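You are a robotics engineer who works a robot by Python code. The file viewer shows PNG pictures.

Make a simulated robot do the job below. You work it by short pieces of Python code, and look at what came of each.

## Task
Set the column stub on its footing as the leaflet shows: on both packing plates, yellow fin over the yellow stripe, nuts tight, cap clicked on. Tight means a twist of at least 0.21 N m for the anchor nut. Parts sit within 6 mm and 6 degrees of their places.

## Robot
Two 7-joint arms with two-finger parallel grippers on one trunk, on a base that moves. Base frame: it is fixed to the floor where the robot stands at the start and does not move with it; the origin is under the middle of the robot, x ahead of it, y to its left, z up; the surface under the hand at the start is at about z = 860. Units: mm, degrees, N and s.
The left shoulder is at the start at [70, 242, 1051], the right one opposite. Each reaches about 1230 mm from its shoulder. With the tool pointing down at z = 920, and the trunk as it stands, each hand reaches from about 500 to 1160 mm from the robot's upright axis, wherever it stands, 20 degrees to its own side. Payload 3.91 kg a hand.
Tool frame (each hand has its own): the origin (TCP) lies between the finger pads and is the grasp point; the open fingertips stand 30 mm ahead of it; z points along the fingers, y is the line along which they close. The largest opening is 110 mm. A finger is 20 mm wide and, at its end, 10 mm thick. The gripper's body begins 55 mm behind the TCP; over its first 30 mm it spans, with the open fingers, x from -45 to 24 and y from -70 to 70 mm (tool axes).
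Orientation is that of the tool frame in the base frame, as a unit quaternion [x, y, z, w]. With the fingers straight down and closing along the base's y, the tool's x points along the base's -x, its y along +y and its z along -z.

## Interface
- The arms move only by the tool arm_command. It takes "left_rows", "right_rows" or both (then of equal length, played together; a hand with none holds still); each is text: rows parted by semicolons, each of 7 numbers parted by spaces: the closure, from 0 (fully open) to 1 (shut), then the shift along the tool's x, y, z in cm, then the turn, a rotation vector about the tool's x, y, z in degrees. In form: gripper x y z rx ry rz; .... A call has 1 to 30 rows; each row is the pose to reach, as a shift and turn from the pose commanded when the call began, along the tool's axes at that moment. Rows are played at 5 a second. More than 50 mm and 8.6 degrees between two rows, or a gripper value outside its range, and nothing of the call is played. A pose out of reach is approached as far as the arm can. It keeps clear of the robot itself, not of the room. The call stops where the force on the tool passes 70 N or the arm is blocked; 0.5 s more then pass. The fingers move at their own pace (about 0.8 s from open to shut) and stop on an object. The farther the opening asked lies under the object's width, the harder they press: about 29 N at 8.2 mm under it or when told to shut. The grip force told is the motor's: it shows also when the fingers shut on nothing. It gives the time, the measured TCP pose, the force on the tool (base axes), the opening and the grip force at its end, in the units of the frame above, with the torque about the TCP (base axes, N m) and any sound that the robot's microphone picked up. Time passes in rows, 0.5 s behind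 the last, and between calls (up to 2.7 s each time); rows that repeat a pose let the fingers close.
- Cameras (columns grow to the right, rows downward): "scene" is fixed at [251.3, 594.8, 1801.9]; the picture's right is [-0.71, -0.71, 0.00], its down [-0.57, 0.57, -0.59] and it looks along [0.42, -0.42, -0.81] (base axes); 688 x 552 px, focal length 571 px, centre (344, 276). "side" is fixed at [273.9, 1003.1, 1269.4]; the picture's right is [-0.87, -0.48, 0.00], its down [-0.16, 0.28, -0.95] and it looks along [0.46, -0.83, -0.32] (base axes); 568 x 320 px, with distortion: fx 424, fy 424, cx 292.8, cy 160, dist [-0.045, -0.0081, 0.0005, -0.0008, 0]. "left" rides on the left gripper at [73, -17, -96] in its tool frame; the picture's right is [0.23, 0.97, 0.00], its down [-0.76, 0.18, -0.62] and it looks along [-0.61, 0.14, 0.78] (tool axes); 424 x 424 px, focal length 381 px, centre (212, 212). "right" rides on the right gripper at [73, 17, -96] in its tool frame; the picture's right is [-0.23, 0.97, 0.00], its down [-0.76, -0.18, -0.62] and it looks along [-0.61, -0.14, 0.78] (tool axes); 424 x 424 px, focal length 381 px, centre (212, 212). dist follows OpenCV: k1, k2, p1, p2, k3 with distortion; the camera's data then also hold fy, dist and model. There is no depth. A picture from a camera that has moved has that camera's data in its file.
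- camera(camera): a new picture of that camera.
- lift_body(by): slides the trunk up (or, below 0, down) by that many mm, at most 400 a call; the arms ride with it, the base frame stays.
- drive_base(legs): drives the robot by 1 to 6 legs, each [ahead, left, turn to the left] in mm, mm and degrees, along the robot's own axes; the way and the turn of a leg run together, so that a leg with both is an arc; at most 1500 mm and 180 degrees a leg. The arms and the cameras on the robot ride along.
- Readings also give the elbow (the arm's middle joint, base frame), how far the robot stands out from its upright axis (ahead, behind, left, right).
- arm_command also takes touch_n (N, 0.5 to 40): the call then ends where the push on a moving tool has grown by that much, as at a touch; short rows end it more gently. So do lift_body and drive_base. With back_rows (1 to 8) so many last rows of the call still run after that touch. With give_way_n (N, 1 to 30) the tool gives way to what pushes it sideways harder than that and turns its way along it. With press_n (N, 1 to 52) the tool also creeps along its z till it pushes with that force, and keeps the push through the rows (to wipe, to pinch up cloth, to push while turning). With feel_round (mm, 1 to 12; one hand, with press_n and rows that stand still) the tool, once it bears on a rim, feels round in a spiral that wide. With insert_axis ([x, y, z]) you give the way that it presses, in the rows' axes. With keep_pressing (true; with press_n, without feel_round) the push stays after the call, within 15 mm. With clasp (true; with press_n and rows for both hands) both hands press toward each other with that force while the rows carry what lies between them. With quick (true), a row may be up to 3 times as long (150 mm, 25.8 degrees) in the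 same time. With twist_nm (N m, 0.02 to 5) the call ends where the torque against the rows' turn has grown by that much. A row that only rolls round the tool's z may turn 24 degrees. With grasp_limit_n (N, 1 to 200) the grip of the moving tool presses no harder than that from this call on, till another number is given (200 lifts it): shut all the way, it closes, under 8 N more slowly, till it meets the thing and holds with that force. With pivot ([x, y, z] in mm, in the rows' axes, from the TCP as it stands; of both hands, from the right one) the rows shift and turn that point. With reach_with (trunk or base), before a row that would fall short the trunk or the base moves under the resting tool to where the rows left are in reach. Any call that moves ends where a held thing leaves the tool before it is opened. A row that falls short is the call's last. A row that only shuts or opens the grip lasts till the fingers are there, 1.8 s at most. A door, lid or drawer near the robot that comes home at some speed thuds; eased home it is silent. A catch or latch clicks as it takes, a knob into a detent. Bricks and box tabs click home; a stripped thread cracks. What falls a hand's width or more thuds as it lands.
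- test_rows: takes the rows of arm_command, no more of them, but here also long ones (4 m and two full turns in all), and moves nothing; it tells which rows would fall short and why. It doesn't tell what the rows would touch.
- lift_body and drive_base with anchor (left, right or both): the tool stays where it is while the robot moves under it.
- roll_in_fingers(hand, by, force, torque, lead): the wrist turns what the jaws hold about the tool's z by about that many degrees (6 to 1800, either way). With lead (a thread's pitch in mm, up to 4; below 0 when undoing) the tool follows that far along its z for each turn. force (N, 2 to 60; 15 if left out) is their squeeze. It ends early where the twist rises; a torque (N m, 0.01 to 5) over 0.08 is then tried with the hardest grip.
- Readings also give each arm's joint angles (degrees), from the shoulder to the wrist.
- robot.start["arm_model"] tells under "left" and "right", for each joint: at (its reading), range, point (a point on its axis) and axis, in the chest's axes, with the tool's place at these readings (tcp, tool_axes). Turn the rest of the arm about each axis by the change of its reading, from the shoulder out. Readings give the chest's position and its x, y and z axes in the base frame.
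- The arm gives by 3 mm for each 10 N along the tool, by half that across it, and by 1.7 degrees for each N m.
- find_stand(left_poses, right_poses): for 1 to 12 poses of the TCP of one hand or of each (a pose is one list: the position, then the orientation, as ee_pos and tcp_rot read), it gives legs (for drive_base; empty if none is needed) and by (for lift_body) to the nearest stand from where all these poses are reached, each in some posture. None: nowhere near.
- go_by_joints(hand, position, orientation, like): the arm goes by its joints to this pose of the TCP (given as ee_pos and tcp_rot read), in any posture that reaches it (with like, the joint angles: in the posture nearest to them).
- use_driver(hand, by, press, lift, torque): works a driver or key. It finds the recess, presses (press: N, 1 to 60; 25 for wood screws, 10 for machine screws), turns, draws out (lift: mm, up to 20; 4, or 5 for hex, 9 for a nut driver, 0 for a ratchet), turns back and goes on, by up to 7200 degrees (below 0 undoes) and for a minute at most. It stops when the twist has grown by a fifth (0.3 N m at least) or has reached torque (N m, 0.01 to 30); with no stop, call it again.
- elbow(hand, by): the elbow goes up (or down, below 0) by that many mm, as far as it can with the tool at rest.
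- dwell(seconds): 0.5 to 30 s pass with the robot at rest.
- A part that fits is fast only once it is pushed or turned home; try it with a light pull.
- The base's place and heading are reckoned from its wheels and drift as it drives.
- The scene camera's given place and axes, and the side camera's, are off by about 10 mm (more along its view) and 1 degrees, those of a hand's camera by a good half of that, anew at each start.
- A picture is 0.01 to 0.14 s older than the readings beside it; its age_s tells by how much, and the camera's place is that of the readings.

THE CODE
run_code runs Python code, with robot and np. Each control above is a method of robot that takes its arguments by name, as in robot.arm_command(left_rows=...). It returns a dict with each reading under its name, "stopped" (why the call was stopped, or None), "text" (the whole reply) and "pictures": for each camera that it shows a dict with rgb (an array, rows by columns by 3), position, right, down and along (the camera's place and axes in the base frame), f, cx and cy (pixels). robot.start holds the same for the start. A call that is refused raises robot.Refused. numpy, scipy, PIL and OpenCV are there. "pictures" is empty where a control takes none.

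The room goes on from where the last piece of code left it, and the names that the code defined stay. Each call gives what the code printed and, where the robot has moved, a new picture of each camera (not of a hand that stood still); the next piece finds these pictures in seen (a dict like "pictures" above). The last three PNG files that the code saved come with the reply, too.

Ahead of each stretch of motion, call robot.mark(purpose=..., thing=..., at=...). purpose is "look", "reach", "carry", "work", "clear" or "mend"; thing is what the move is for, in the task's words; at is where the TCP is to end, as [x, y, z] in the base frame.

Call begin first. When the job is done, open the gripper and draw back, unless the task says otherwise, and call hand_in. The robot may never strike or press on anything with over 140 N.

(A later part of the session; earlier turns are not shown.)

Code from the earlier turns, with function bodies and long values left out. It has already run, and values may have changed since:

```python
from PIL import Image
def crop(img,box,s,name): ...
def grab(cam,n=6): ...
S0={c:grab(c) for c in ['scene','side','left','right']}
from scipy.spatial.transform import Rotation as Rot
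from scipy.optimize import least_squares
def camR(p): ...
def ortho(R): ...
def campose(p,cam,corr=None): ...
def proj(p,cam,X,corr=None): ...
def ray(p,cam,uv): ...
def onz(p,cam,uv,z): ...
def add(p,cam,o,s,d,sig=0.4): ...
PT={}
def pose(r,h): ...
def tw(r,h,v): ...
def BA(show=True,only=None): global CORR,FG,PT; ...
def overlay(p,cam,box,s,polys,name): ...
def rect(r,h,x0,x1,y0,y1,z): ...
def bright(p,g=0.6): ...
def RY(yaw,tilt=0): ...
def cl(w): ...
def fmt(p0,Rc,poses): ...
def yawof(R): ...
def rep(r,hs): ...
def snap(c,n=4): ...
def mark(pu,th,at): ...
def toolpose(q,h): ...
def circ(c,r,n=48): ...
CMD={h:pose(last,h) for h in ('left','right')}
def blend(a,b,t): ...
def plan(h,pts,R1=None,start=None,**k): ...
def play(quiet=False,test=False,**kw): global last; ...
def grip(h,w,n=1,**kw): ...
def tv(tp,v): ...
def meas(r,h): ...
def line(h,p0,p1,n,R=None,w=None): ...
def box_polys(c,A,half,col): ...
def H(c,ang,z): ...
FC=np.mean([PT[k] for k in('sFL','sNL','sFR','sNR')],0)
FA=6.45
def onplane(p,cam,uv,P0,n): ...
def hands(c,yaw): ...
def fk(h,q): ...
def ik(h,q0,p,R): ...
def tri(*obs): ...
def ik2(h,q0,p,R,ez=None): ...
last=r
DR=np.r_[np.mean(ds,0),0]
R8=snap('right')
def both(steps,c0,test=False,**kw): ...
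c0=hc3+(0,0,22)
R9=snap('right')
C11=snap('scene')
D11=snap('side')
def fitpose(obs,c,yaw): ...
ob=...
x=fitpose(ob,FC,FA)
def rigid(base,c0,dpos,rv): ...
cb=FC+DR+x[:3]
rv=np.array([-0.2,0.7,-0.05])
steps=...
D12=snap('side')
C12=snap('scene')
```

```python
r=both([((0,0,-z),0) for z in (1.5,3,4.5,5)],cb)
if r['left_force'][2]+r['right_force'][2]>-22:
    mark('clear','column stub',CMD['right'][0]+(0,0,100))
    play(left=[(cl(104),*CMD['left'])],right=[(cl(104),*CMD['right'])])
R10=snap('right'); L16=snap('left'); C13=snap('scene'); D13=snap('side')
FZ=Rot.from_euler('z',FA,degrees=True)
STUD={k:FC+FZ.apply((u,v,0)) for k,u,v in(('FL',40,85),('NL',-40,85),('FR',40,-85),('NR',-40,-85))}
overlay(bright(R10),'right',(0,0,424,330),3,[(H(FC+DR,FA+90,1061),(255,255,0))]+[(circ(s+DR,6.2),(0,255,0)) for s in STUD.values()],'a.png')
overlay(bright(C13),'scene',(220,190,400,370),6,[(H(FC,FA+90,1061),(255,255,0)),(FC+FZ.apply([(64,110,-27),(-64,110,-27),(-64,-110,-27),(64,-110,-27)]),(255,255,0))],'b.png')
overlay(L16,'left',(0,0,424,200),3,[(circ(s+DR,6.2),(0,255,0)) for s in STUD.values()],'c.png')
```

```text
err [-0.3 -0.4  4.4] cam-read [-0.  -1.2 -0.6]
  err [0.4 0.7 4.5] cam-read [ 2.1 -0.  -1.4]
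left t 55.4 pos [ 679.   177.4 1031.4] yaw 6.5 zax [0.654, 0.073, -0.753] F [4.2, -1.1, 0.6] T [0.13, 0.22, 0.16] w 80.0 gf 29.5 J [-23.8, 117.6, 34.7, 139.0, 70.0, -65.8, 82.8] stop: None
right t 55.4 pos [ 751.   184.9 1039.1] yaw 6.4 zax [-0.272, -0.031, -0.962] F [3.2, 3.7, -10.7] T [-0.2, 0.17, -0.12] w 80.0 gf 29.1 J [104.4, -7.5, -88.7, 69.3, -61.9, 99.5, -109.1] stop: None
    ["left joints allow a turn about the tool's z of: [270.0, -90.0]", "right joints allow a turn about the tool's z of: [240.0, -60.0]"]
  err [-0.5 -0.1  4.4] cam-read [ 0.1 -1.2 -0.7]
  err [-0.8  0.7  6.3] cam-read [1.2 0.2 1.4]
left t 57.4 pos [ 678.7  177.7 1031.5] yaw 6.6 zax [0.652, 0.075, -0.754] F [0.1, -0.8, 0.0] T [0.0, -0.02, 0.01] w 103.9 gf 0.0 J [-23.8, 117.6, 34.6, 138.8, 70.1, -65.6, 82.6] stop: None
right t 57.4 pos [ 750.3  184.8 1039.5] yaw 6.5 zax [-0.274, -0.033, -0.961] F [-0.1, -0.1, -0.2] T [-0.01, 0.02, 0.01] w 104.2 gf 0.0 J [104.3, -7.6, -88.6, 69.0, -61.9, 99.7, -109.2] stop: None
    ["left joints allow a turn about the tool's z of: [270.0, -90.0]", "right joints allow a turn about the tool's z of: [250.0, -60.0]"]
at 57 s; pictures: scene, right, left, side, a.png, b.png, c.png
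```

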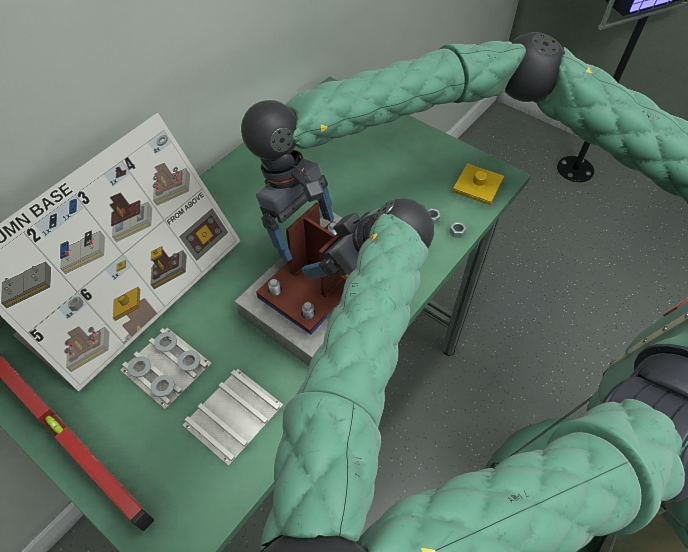

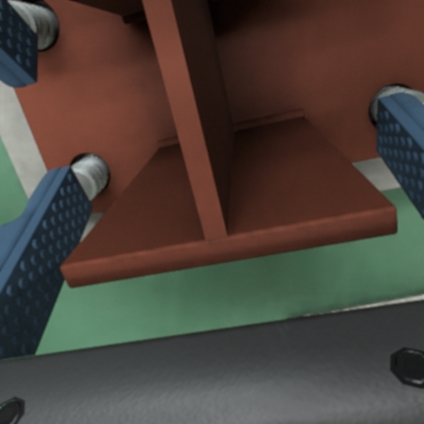

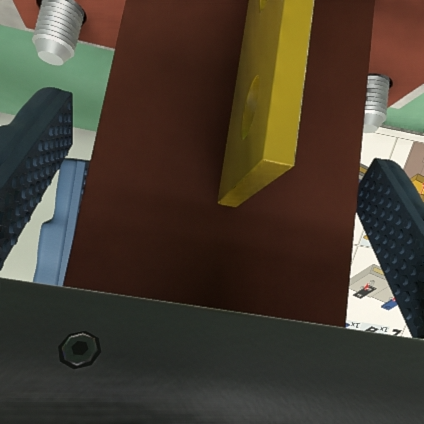

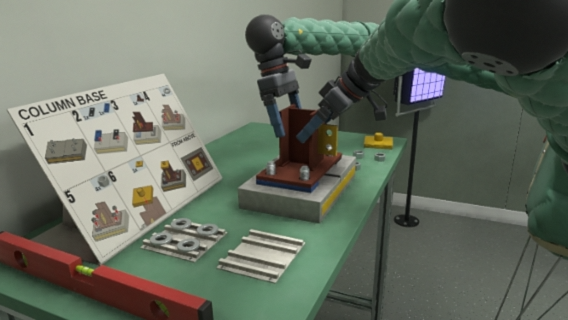

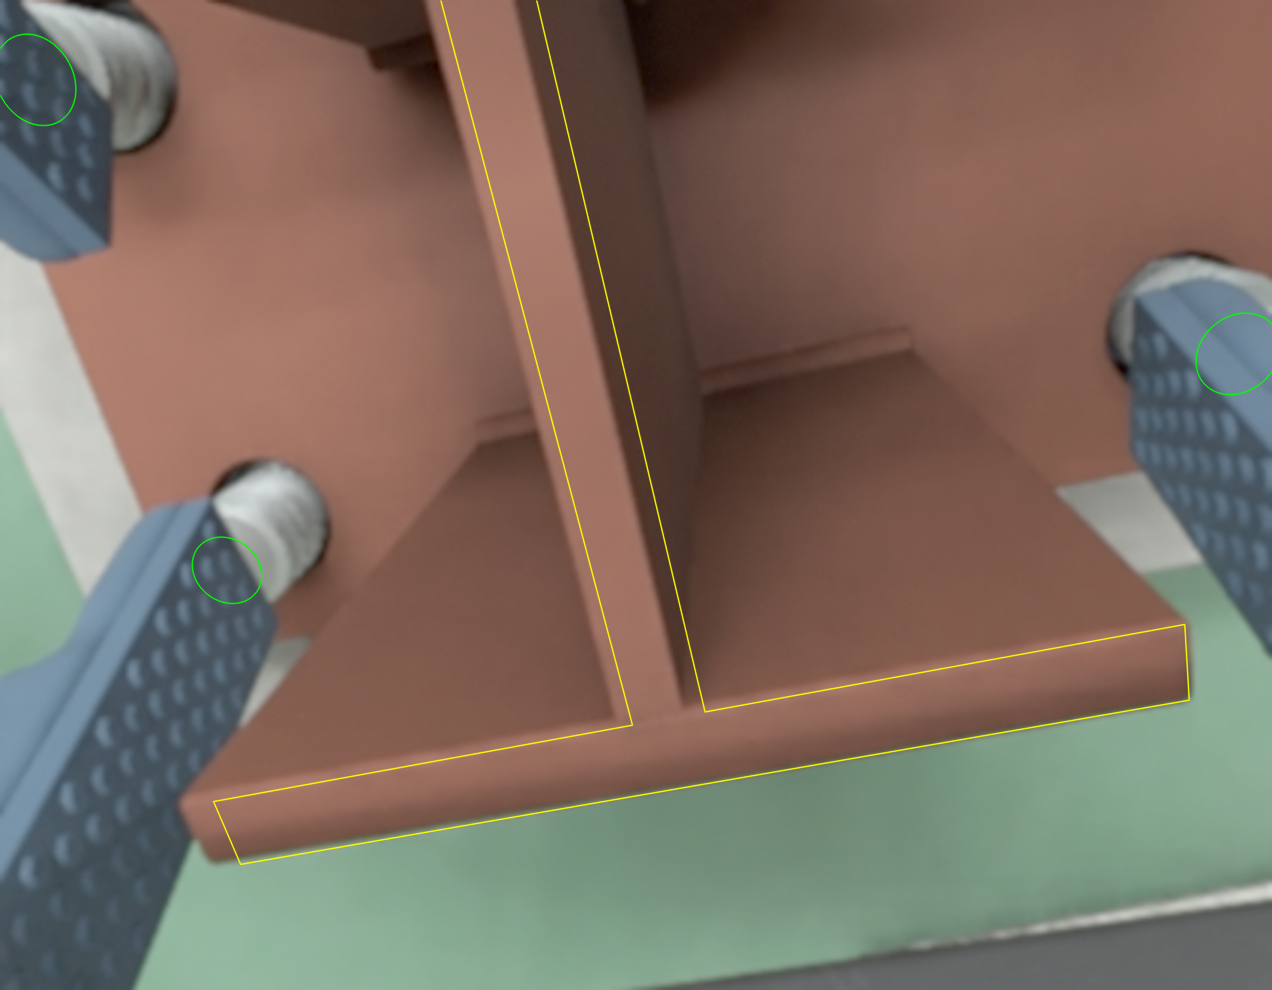

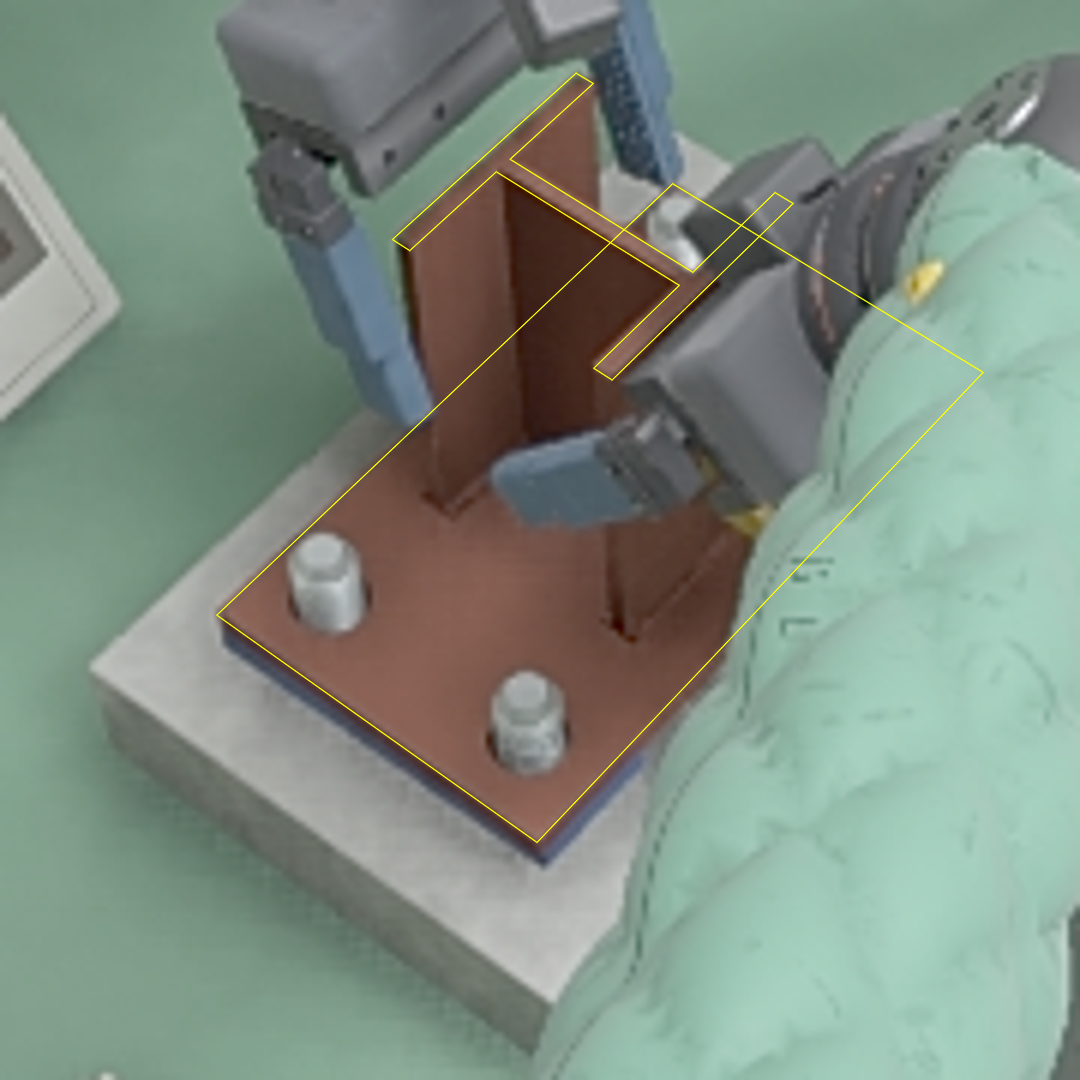

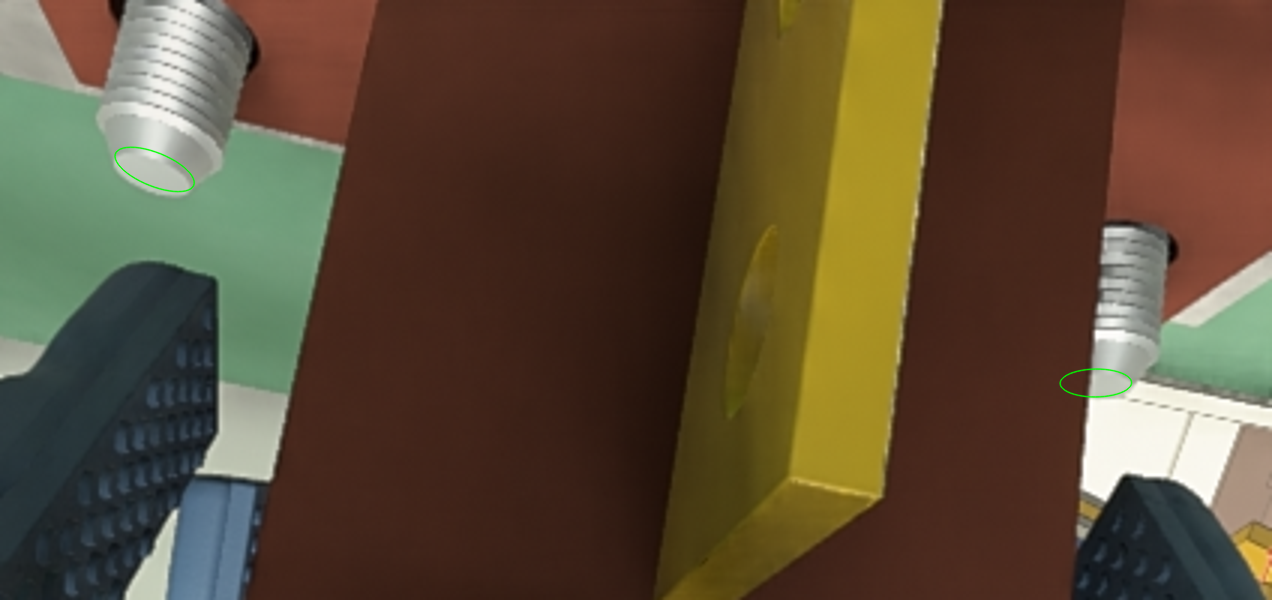

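```python
for h in CMD: CMD[h]=meas(last,h)
PT['N2']=onz(S0['scene'],'scene',np.array((787,827))/5+(255,80),876.8); print([PT['N%d'%i] for i in (1,2,3,4)])
p,R=CMD['left']; w=PT['wNR']+DR
plL=plan('left',[p-R.apply((0,0,115)),(w[0]-30,w[1]-10,1060),(w[0],w[1],985),(w[0],w[1],928)],RY(7),w=52,rad=35,rspan=(0.22,0.9),gspan=(0.3,0.8))
p,R=CMD['right']; n=PT['N3']+DR
plR=plan('right',[p-R.apply((0,0,105)),(n[0]+20,n[1]+40,1130),(n[0],n[1],1030)],RY(-50),w=50,rad=35,rspan=(0.22,1),gspan=(0.3,0.8))
print(np.array([x[1] for x in plL])); print(np.array([x[1] for x in plR]))
play(left=plL,right=plR,test=True)
```

```text
[array([765.5, -37.3, 876.8]), array([662.9, -24.1, 876.8]), array([ 688.9, -119.8,  876.8]), array([ 625.5, -126.9,  876.8])]
[[ 672.7  176.4 1038.1]
 [ 658.2  174.7 1054.9]
 [ 635.1  172.1 1081.7]
 [ 613.   180.3 1111.5]
 [ 628.3  217.8 1107.8]
 [ 646.3  254.1 1100.3]
 [ 664.3  290.5 1092.8]
 [ 682.3  326.9 1085.3]
 [ 700.3  363.2 1077.7]
 [ 718.3  399.6 1070.2]
 [ 736.8  434.8 1060. ]
 [ 755.1  453.2 1029.3]
 [ 768.6  457.7  990.6]
 [ 772.9  459.2  956.9]
 [ 772.9  459.2  935.9]
 [ 772.9  459.2  928. ]]
[[ 753.5  185.2 1049.2]
 [ 759.7  185.9 1071. ]
 [ 769.5  187.1 1105.7]
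 [ 773.7  168.5 1138.4]
 [ 763.2  128.  1138.6]
 [ 752.2   87.6 1136.9]
 [ 741.2   47.1 1135.2]
 [ 730.2    6.6 1133.5]
 [ 719.2  -33.8 1131.8]
 [ 708.   -72.4 1122.4]
 [ 699.   -94.3 1088.5]
 [ 692.6 -106.9 1056.8]
 [ 688.7 -114.8 1037.3]
 [ 687.3 -117.7 1030. ]]
16 every row is in reach
at 57 s; pictures: scene, side
```

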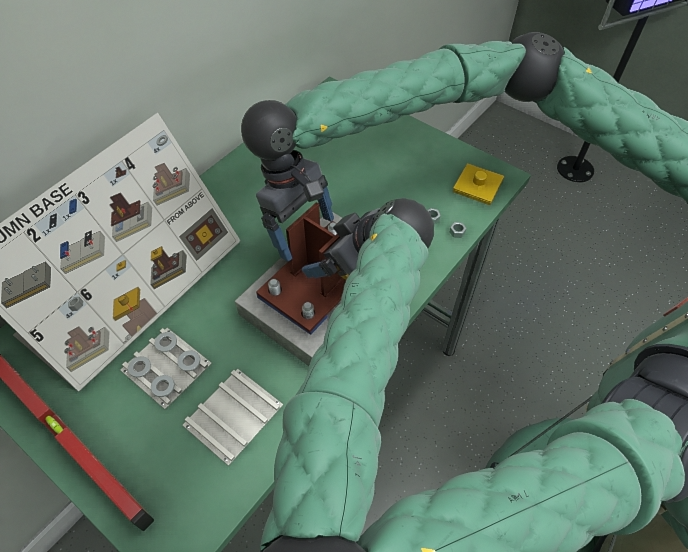

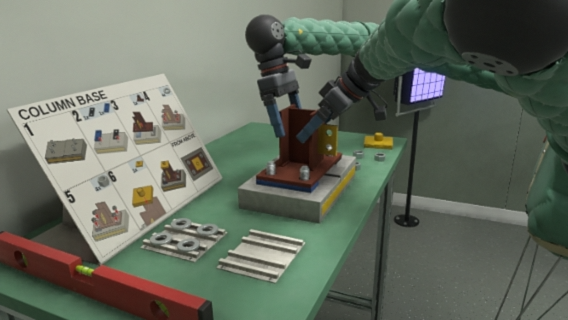

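```python
p,R=CMD['left']
plL=plan('left',[p-R.apply((0,0,115)),(625,310,1110),(w[0],w[1],1020),(w[0],w[1],928)],RY(7),w=52,rad=40,rspan=(0.22,0.9),gspan=(0.3,0.8))
play(left=plL,right=plR,test=True)
mark('reach','washer',(w[0],w[1],902))
play(left=plL,right=plR)
L17=snap('left'); R11=snap('right')
overlay(L17,'left',(0,0,424,330),3,[(circ(PT[k]+DR,r),(255,0,0)) for k in('wNR','wNL','wFR','wFL') for r in (20,11)],'b.png')
overlay(R11,'right',(0,0,424,330),3,[(circ(PT[k]+DR,r),(255,0,0)) for k in('N1','N2','N3','N4') for r in (15,10)],'a.png')
```

```text
16 every row is in reach
  err [ 0.9 -1.  -4.8] cam-read [-0.   1.1 -0.8]
  err [ 0.9 -0.6 -6.1] cam-read [-1.   0.   1.3]
left t 61.0 pos [773.8 457.6 923.6] yaw 7.0 zax [0.006, 0.0, -1.0] F [-0.1, -0.4, 0.5] T [-0.02, -0.01, 0.0] w 51.9 gf 0.1 J [-33.2, 111.5, 26.3, 100.1, 105.9, -77.9, 28.3] stop: None
right t 61.0 pos [ 688.6 -118.3 1023.3] yaw -49.5 zax [0.005, 0.002, -1.0] F [-0.1, -0.2, -0.2] T [0.0, -0.02, -0.05] w 49.8 gf 0.0 J [118.1, 26.8, -102.5, 112.5, -67.2, 81.3, -51.0] stop: None
    ["left joints allow a turn about the tool's z of: [200.0, -170.0]", "right joints allow a turn about the tool's z of: [260.0, -120.0]"]
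at 61 s; pictures: scene, right, left, side, b.png, a.png
```

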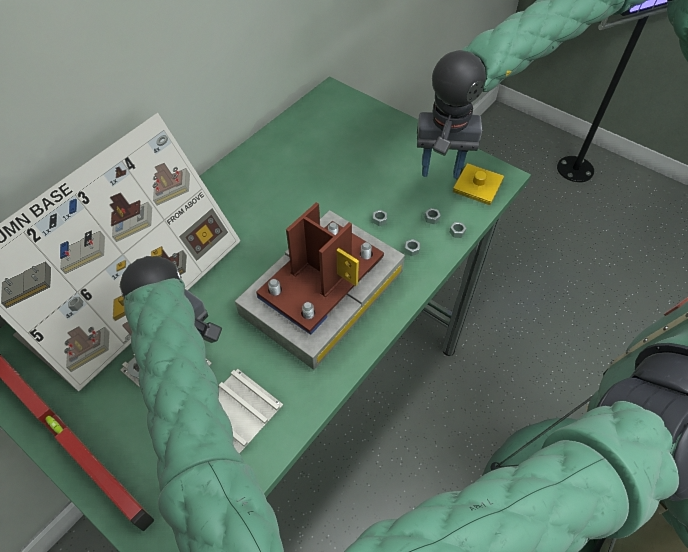

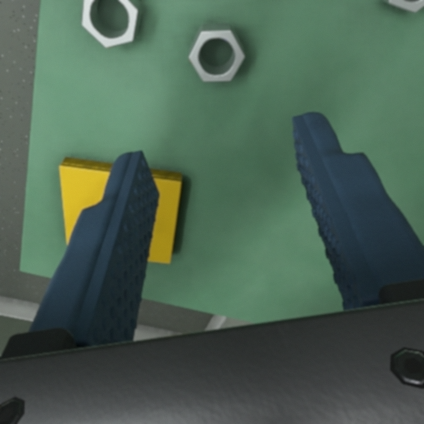

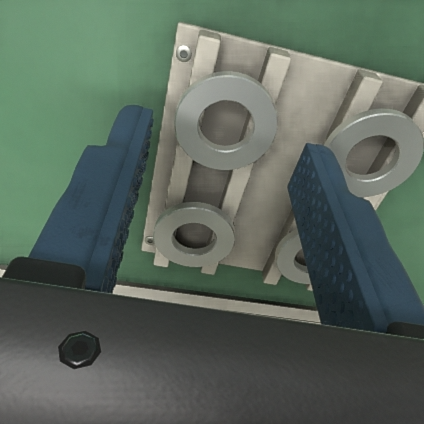

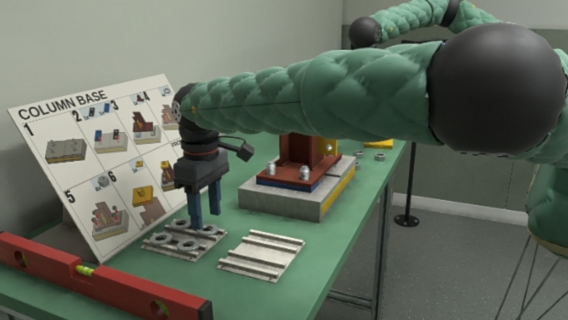

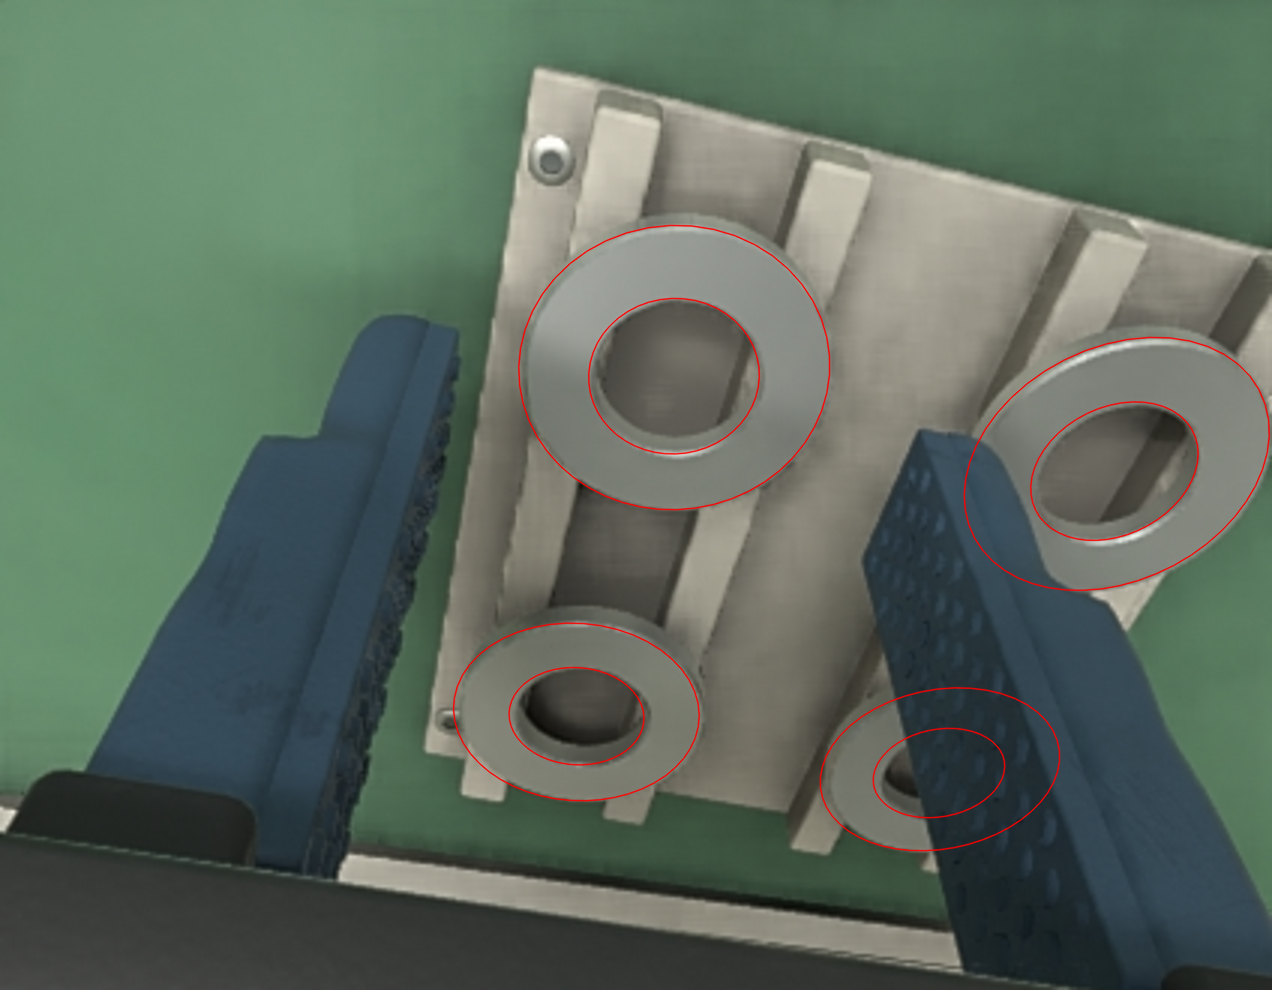

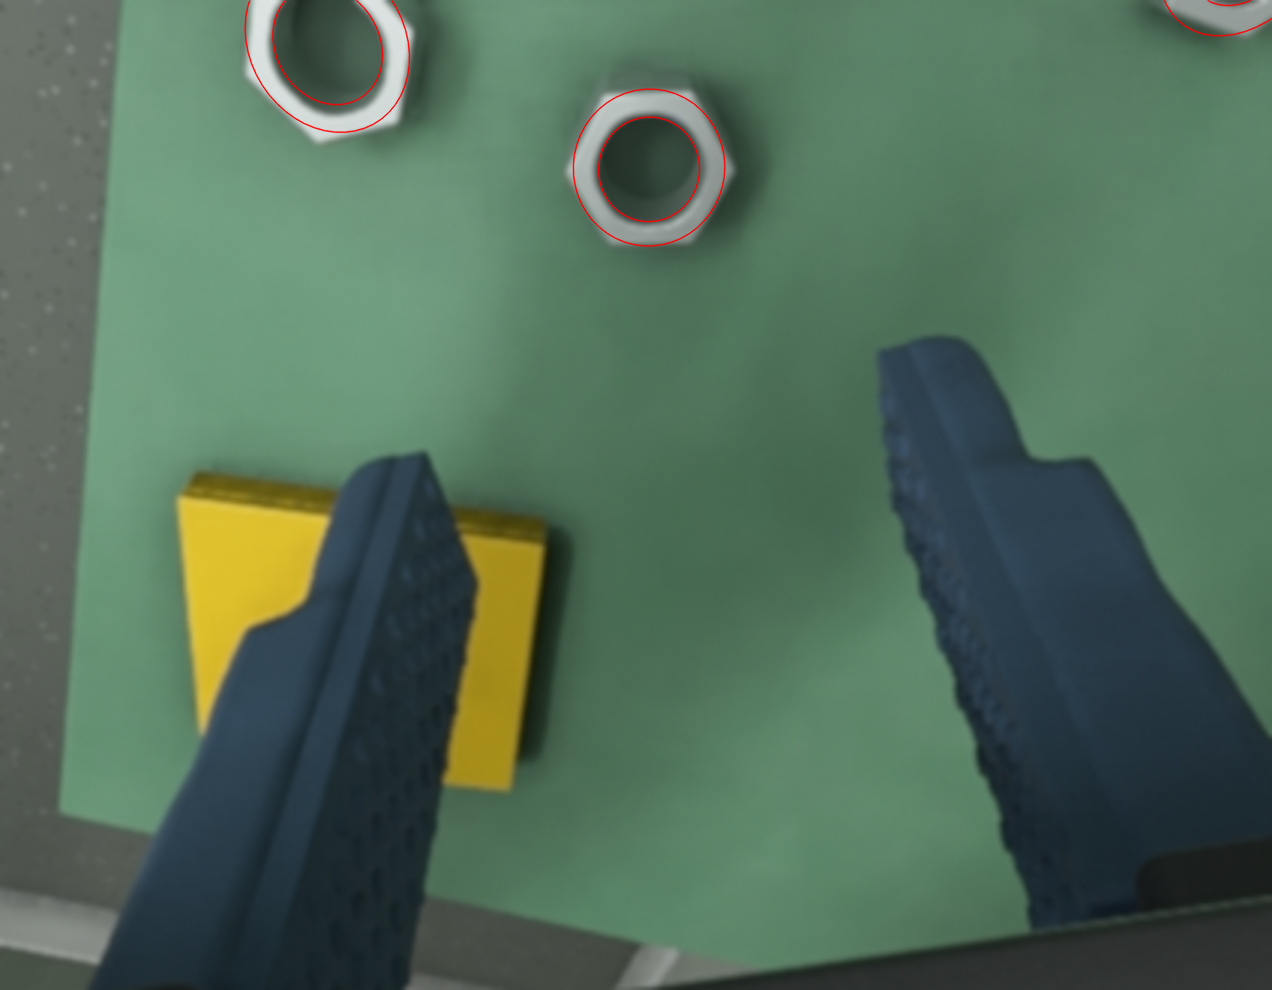

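```python
from scipy.ndimage import map_coordinates, gaussian_filter
from scipy.optimize import minimize
for h in CMD: CMD[h]=meas(last,h)
DW=DR+(0,0.4,0)
w=PT['wNR']+DW
play(left=plan('left',[(w[0],w[1],901.7)],RY(7),acc=7))
grip('left',0)
L18=snap('left'); tp=toolpose(L18,'left')
overlay(L18,'left',(100,50,360,280),5,[(tv(tp,circ((0,0,24.7),r)),(255,0,0)) for r in (20,11)],'a.png')
SY={'NL':62,'FL':108,'NR':-58,'FR':-118}
DS=np.array([-1.5,1.5,0])
def carry_w(k,z=995):
    p=CMD['left'][0]; s=STUD[k]+DS
    if k[1]=='R': return plan('left',[p+(0,0,60),(0.5*(p[0]+s[0]),330,1125),(s[0],s[1],1130),(s[0],s[1],z)],RY(SY[k]),rad=40,rspan=(0.08,0.84),wr=8.2)
    return plan('left',[p+(0,0,120),(s[0],s[1],1075),(s[0],s[1],z)],RY(SY[k]),rad=40,rspan=(0.1,0.8),wr=8.2)
pl=carry_w('FR'); print(np.array([np.r_[x[1],yawof(x[2])] for x in pl])); play(left=pl,test=True)
```

```text
err [0.6 0.  1.7] cam-read [-0.4 -0.4  1.2]
left t 62.2 pos [773.7 459.8 902.8] yaw 7.0 zax [0.006, 0.0, -1.0] F [-1.2, 0.6, -0.9] T [-0.01, 0.0, -0.04] w 51.9 gf 0.0 J [-34.5, 111.3, 25.8, 100.3, 105.2, -76.2, 28.3] stop: None
    ["left joints allow a turn about the tool's z of: [200.0, -170.0]"]
  err [-0.1  0.5  0.8] cam-read [-0.8 -0.   0.5]
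left t 63.4 pos [773.3 460.1 902.7] yaw 7.0 zax [0.004, -0.002, -1.0] F [-0.3, 0.3, 1.2] T [0.03, -0.01, -0.04] w 38.8 gf 28.4 J [-34.5, 111.3, 25.8, 100.2, 105.3, -76.2, 28.2] stop: None
    ["left joints allow a turn about the tool's z of: [200.0, -170.0]"]
[[ 773.   459.7  911.     7. ]
 [ 773.   459.7  932.1    7. ]
 [ 772.8  454.3  960.5    4.3]
 [ 772.4  440.5  986.    -3.5]
 [ 771.9  422.6 1008.9  -11.4]
 [ 771.4  404.5 1031.6  -19.2]
 [ 770.9  386.4 1054.3  -27.1]
 [ 770.4  368.3 1077.   -34.9]
 [ 769.9  349.9 1099.5  -42.8]
 [ 769.3  326.9 1117.   -50.6]
 [ 768.8  299.2 1125.2  -58.5]
 [ 768.3  270.2 1126.3  -66.3]
 [ 767.8  241.2 1126.9  -74.2]
 [ 767.4  212.1 1127.6  -82. ]
 [ 766.9  183.1 1128.2  -89.9]
 [ 766.4  154.  1128.8  -97.7]
 [ 766.   125.1 1127.5 -105.6]
 [ 765.6  104.1 1109.1 -113.4]
 [ 765.6  101.  1080.4 -118. ]
 [ 765.6  101.  1051.3 -118. ]
 [ 765.6  101.  1022.3 -118. ]
 [ 765.6  101.  1002.4 -118. ]
 [ 765.6  101.   995.  -118. ]]
23 every row is in reach
at 63 s; pictures: scene, left, side, a.png
```

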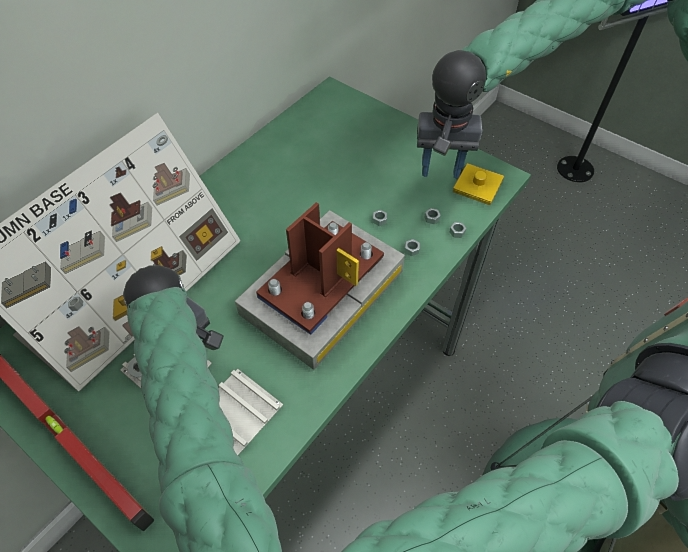

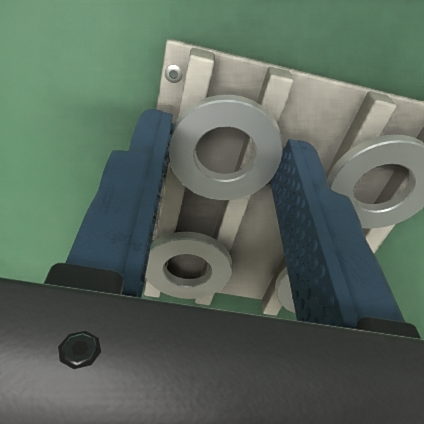

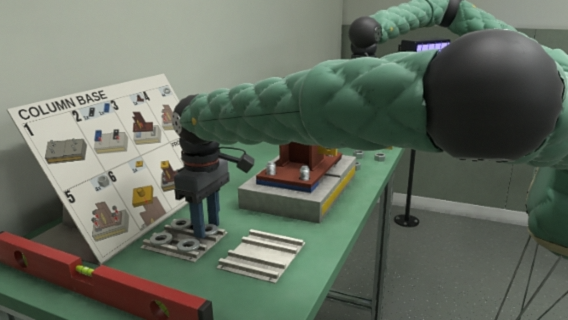

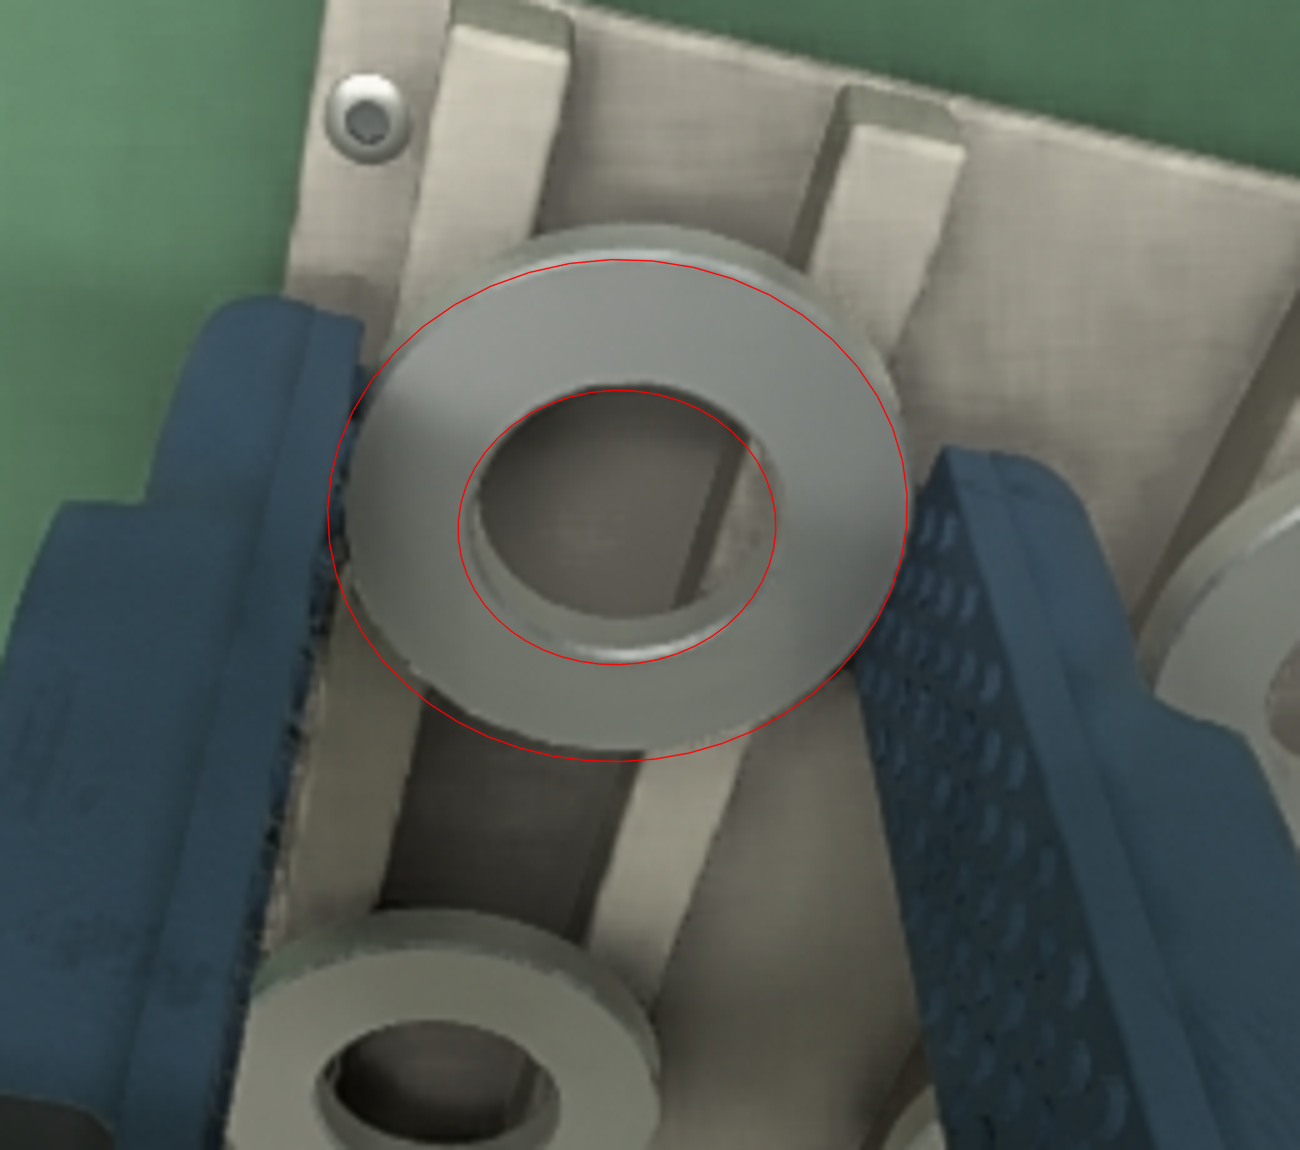

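```python
mark('carry','washer',STUD['FR']+DS+(0,0,3))
play(left=pl)
L19=snap('left'); tp=toolpose(L19,'left')
def showW(q,k,name='a.png',h='left',extra=[]):
    tp=toolpose(q,h)
    overlay(q,h,(100,50,360,280),5,[(tv(tp,circ((0,0.5,26),r)),(255,0,0)) for r in (19.7,11)]+[(circ(STUD[k]+DS,6.2),(0,255,0))]+extra,name)
showW(L19,'FR')
```

```text
err [-1.6 -0.3  0.6] cam-read [ 1.7 -2.   0.2]
left t 68.6 pos [763.1 101.7 995.5] yaw -118.2 zax [0.003, -0.005, -1.0] F [-0.1, -0.5, 0.4] T [-0.01, -0.02, 0.03] w 38.8 gf 29.6 J [-46.8, 132.3, 51.2, 112.8, 113.8, -75.8, -63.7] stop: None
    ["left joints allow a turn about the tool's z of: [110.0, -240.0]"]
at 69 s; pictures: scene, left, side, a.png
```

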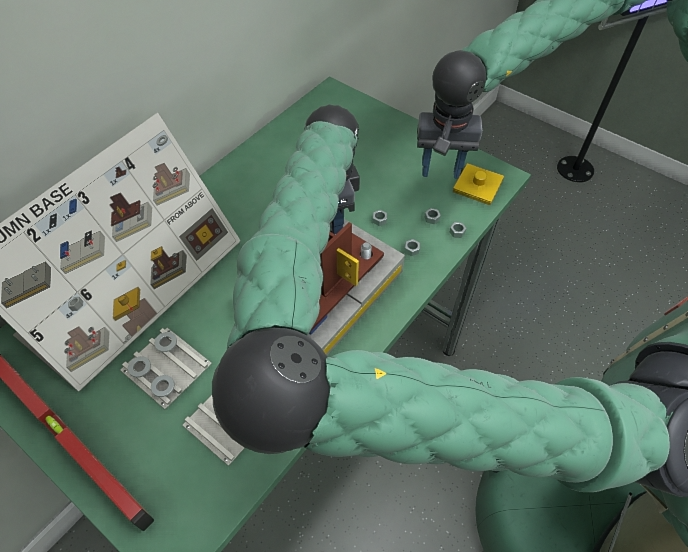

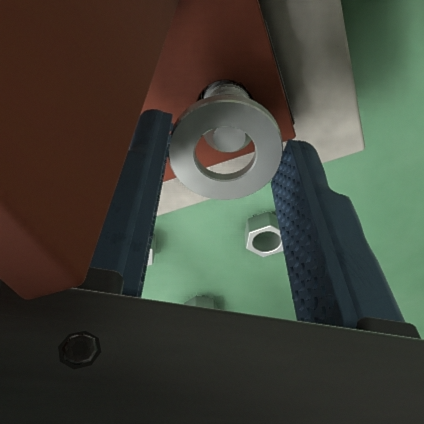

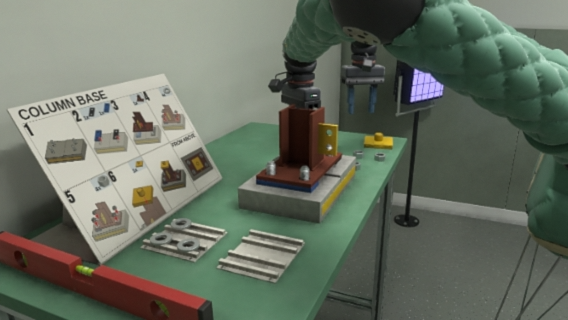

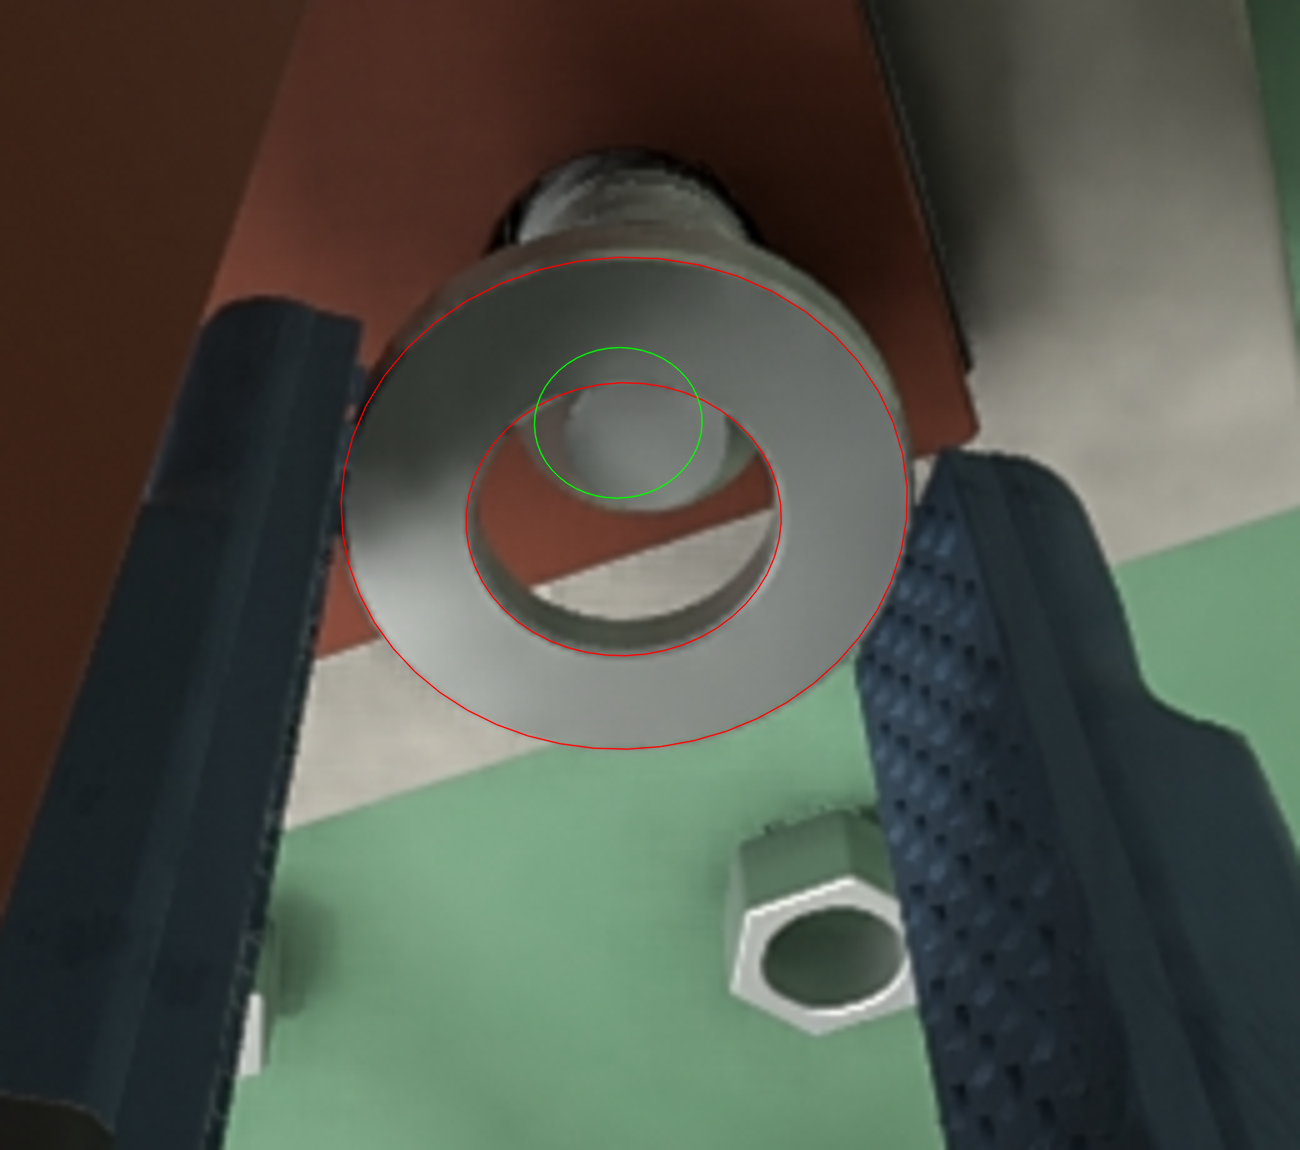

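```python
def setW(q,uv,wl=(0,0.5,26)):
    tp=toolpose(q,'left'); s=onz(q,'left',np.array(uv)/5+(100,50),958.2); d=s-tv(tp,wl); d[2]=0; print('stud',s,'d',d)
    p=CMD['left'][0]+d; R=CMD['left'][1]
    r=play(left=[(1,p+(0,0,-2),R),(1,p+(0,0,-5),R)]+line('left',p+(0,0,-5),(p[0],p[1],958.5),7,R),touch_n=4)
    CMD['left']=(np.array([p[0],p[1],CMD['left'][0][2]]),R)
    return r
r=setW(L19,(647,438))
L20=snap('left'); showW(L20,'FR')
if r['left_ee_pos'][2]<965:
    mark('clear','washer',CMD['left'][0]+(0,0,160)); grip('left',50)
    L21=snap('left'); showW(L21,'FR','b.png')
```

```text
stud [767.4  99.4 958.2] d [2.1 0.1 0. ]
  err [-0.3 -0.1  4.1] cam-read [-0.1 -2.1 -0.6]
left t 71.1 pos [767.  101.9 962.9] yaw -118.2 zax [0.003, -0.005, -1.0] F [-0.4, -0.5, -0.7] T [0.01, -0.01, 0.02] w 38.8 gf 28.7 J [-48.6, 132.5, 49.8, 113.4, 111.8, -73.2, -63.1] stop: stopped in row 9 (left hand): the force on the tool changed by as much as was asked; the commanded pose now lies on the row's line, as far along as the tool got
    ["left joints allow a turn about the tool's z of: [110.0, -240.0]", "stopped in row 9 (left hand): the force on the tool changed by as much as was asked; the commanded pose now lies on the row's line, as far along as the tool got"]
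  err [-0.2  0.1  0.4] cam-read [-0.1 -2.  -0.5]
left t 71.9 pos [767.1 102.1 963.3] yaw -118.2 zax [0.003, -0.005, -1.0] F [1.0, -0.6, 0.4] T [-0.02, 0.02, -0.04] w 49.8 gf 0.2 J [-48.6, 132.5, 49.8, 113.3, 111.9, -73.2, -63.2] stop: None
    ["left joints allow a turn about the tool's z of: [110.0, -240.0]"]
at 72 s; pictures: scene, left, side, a.png, b.png
```

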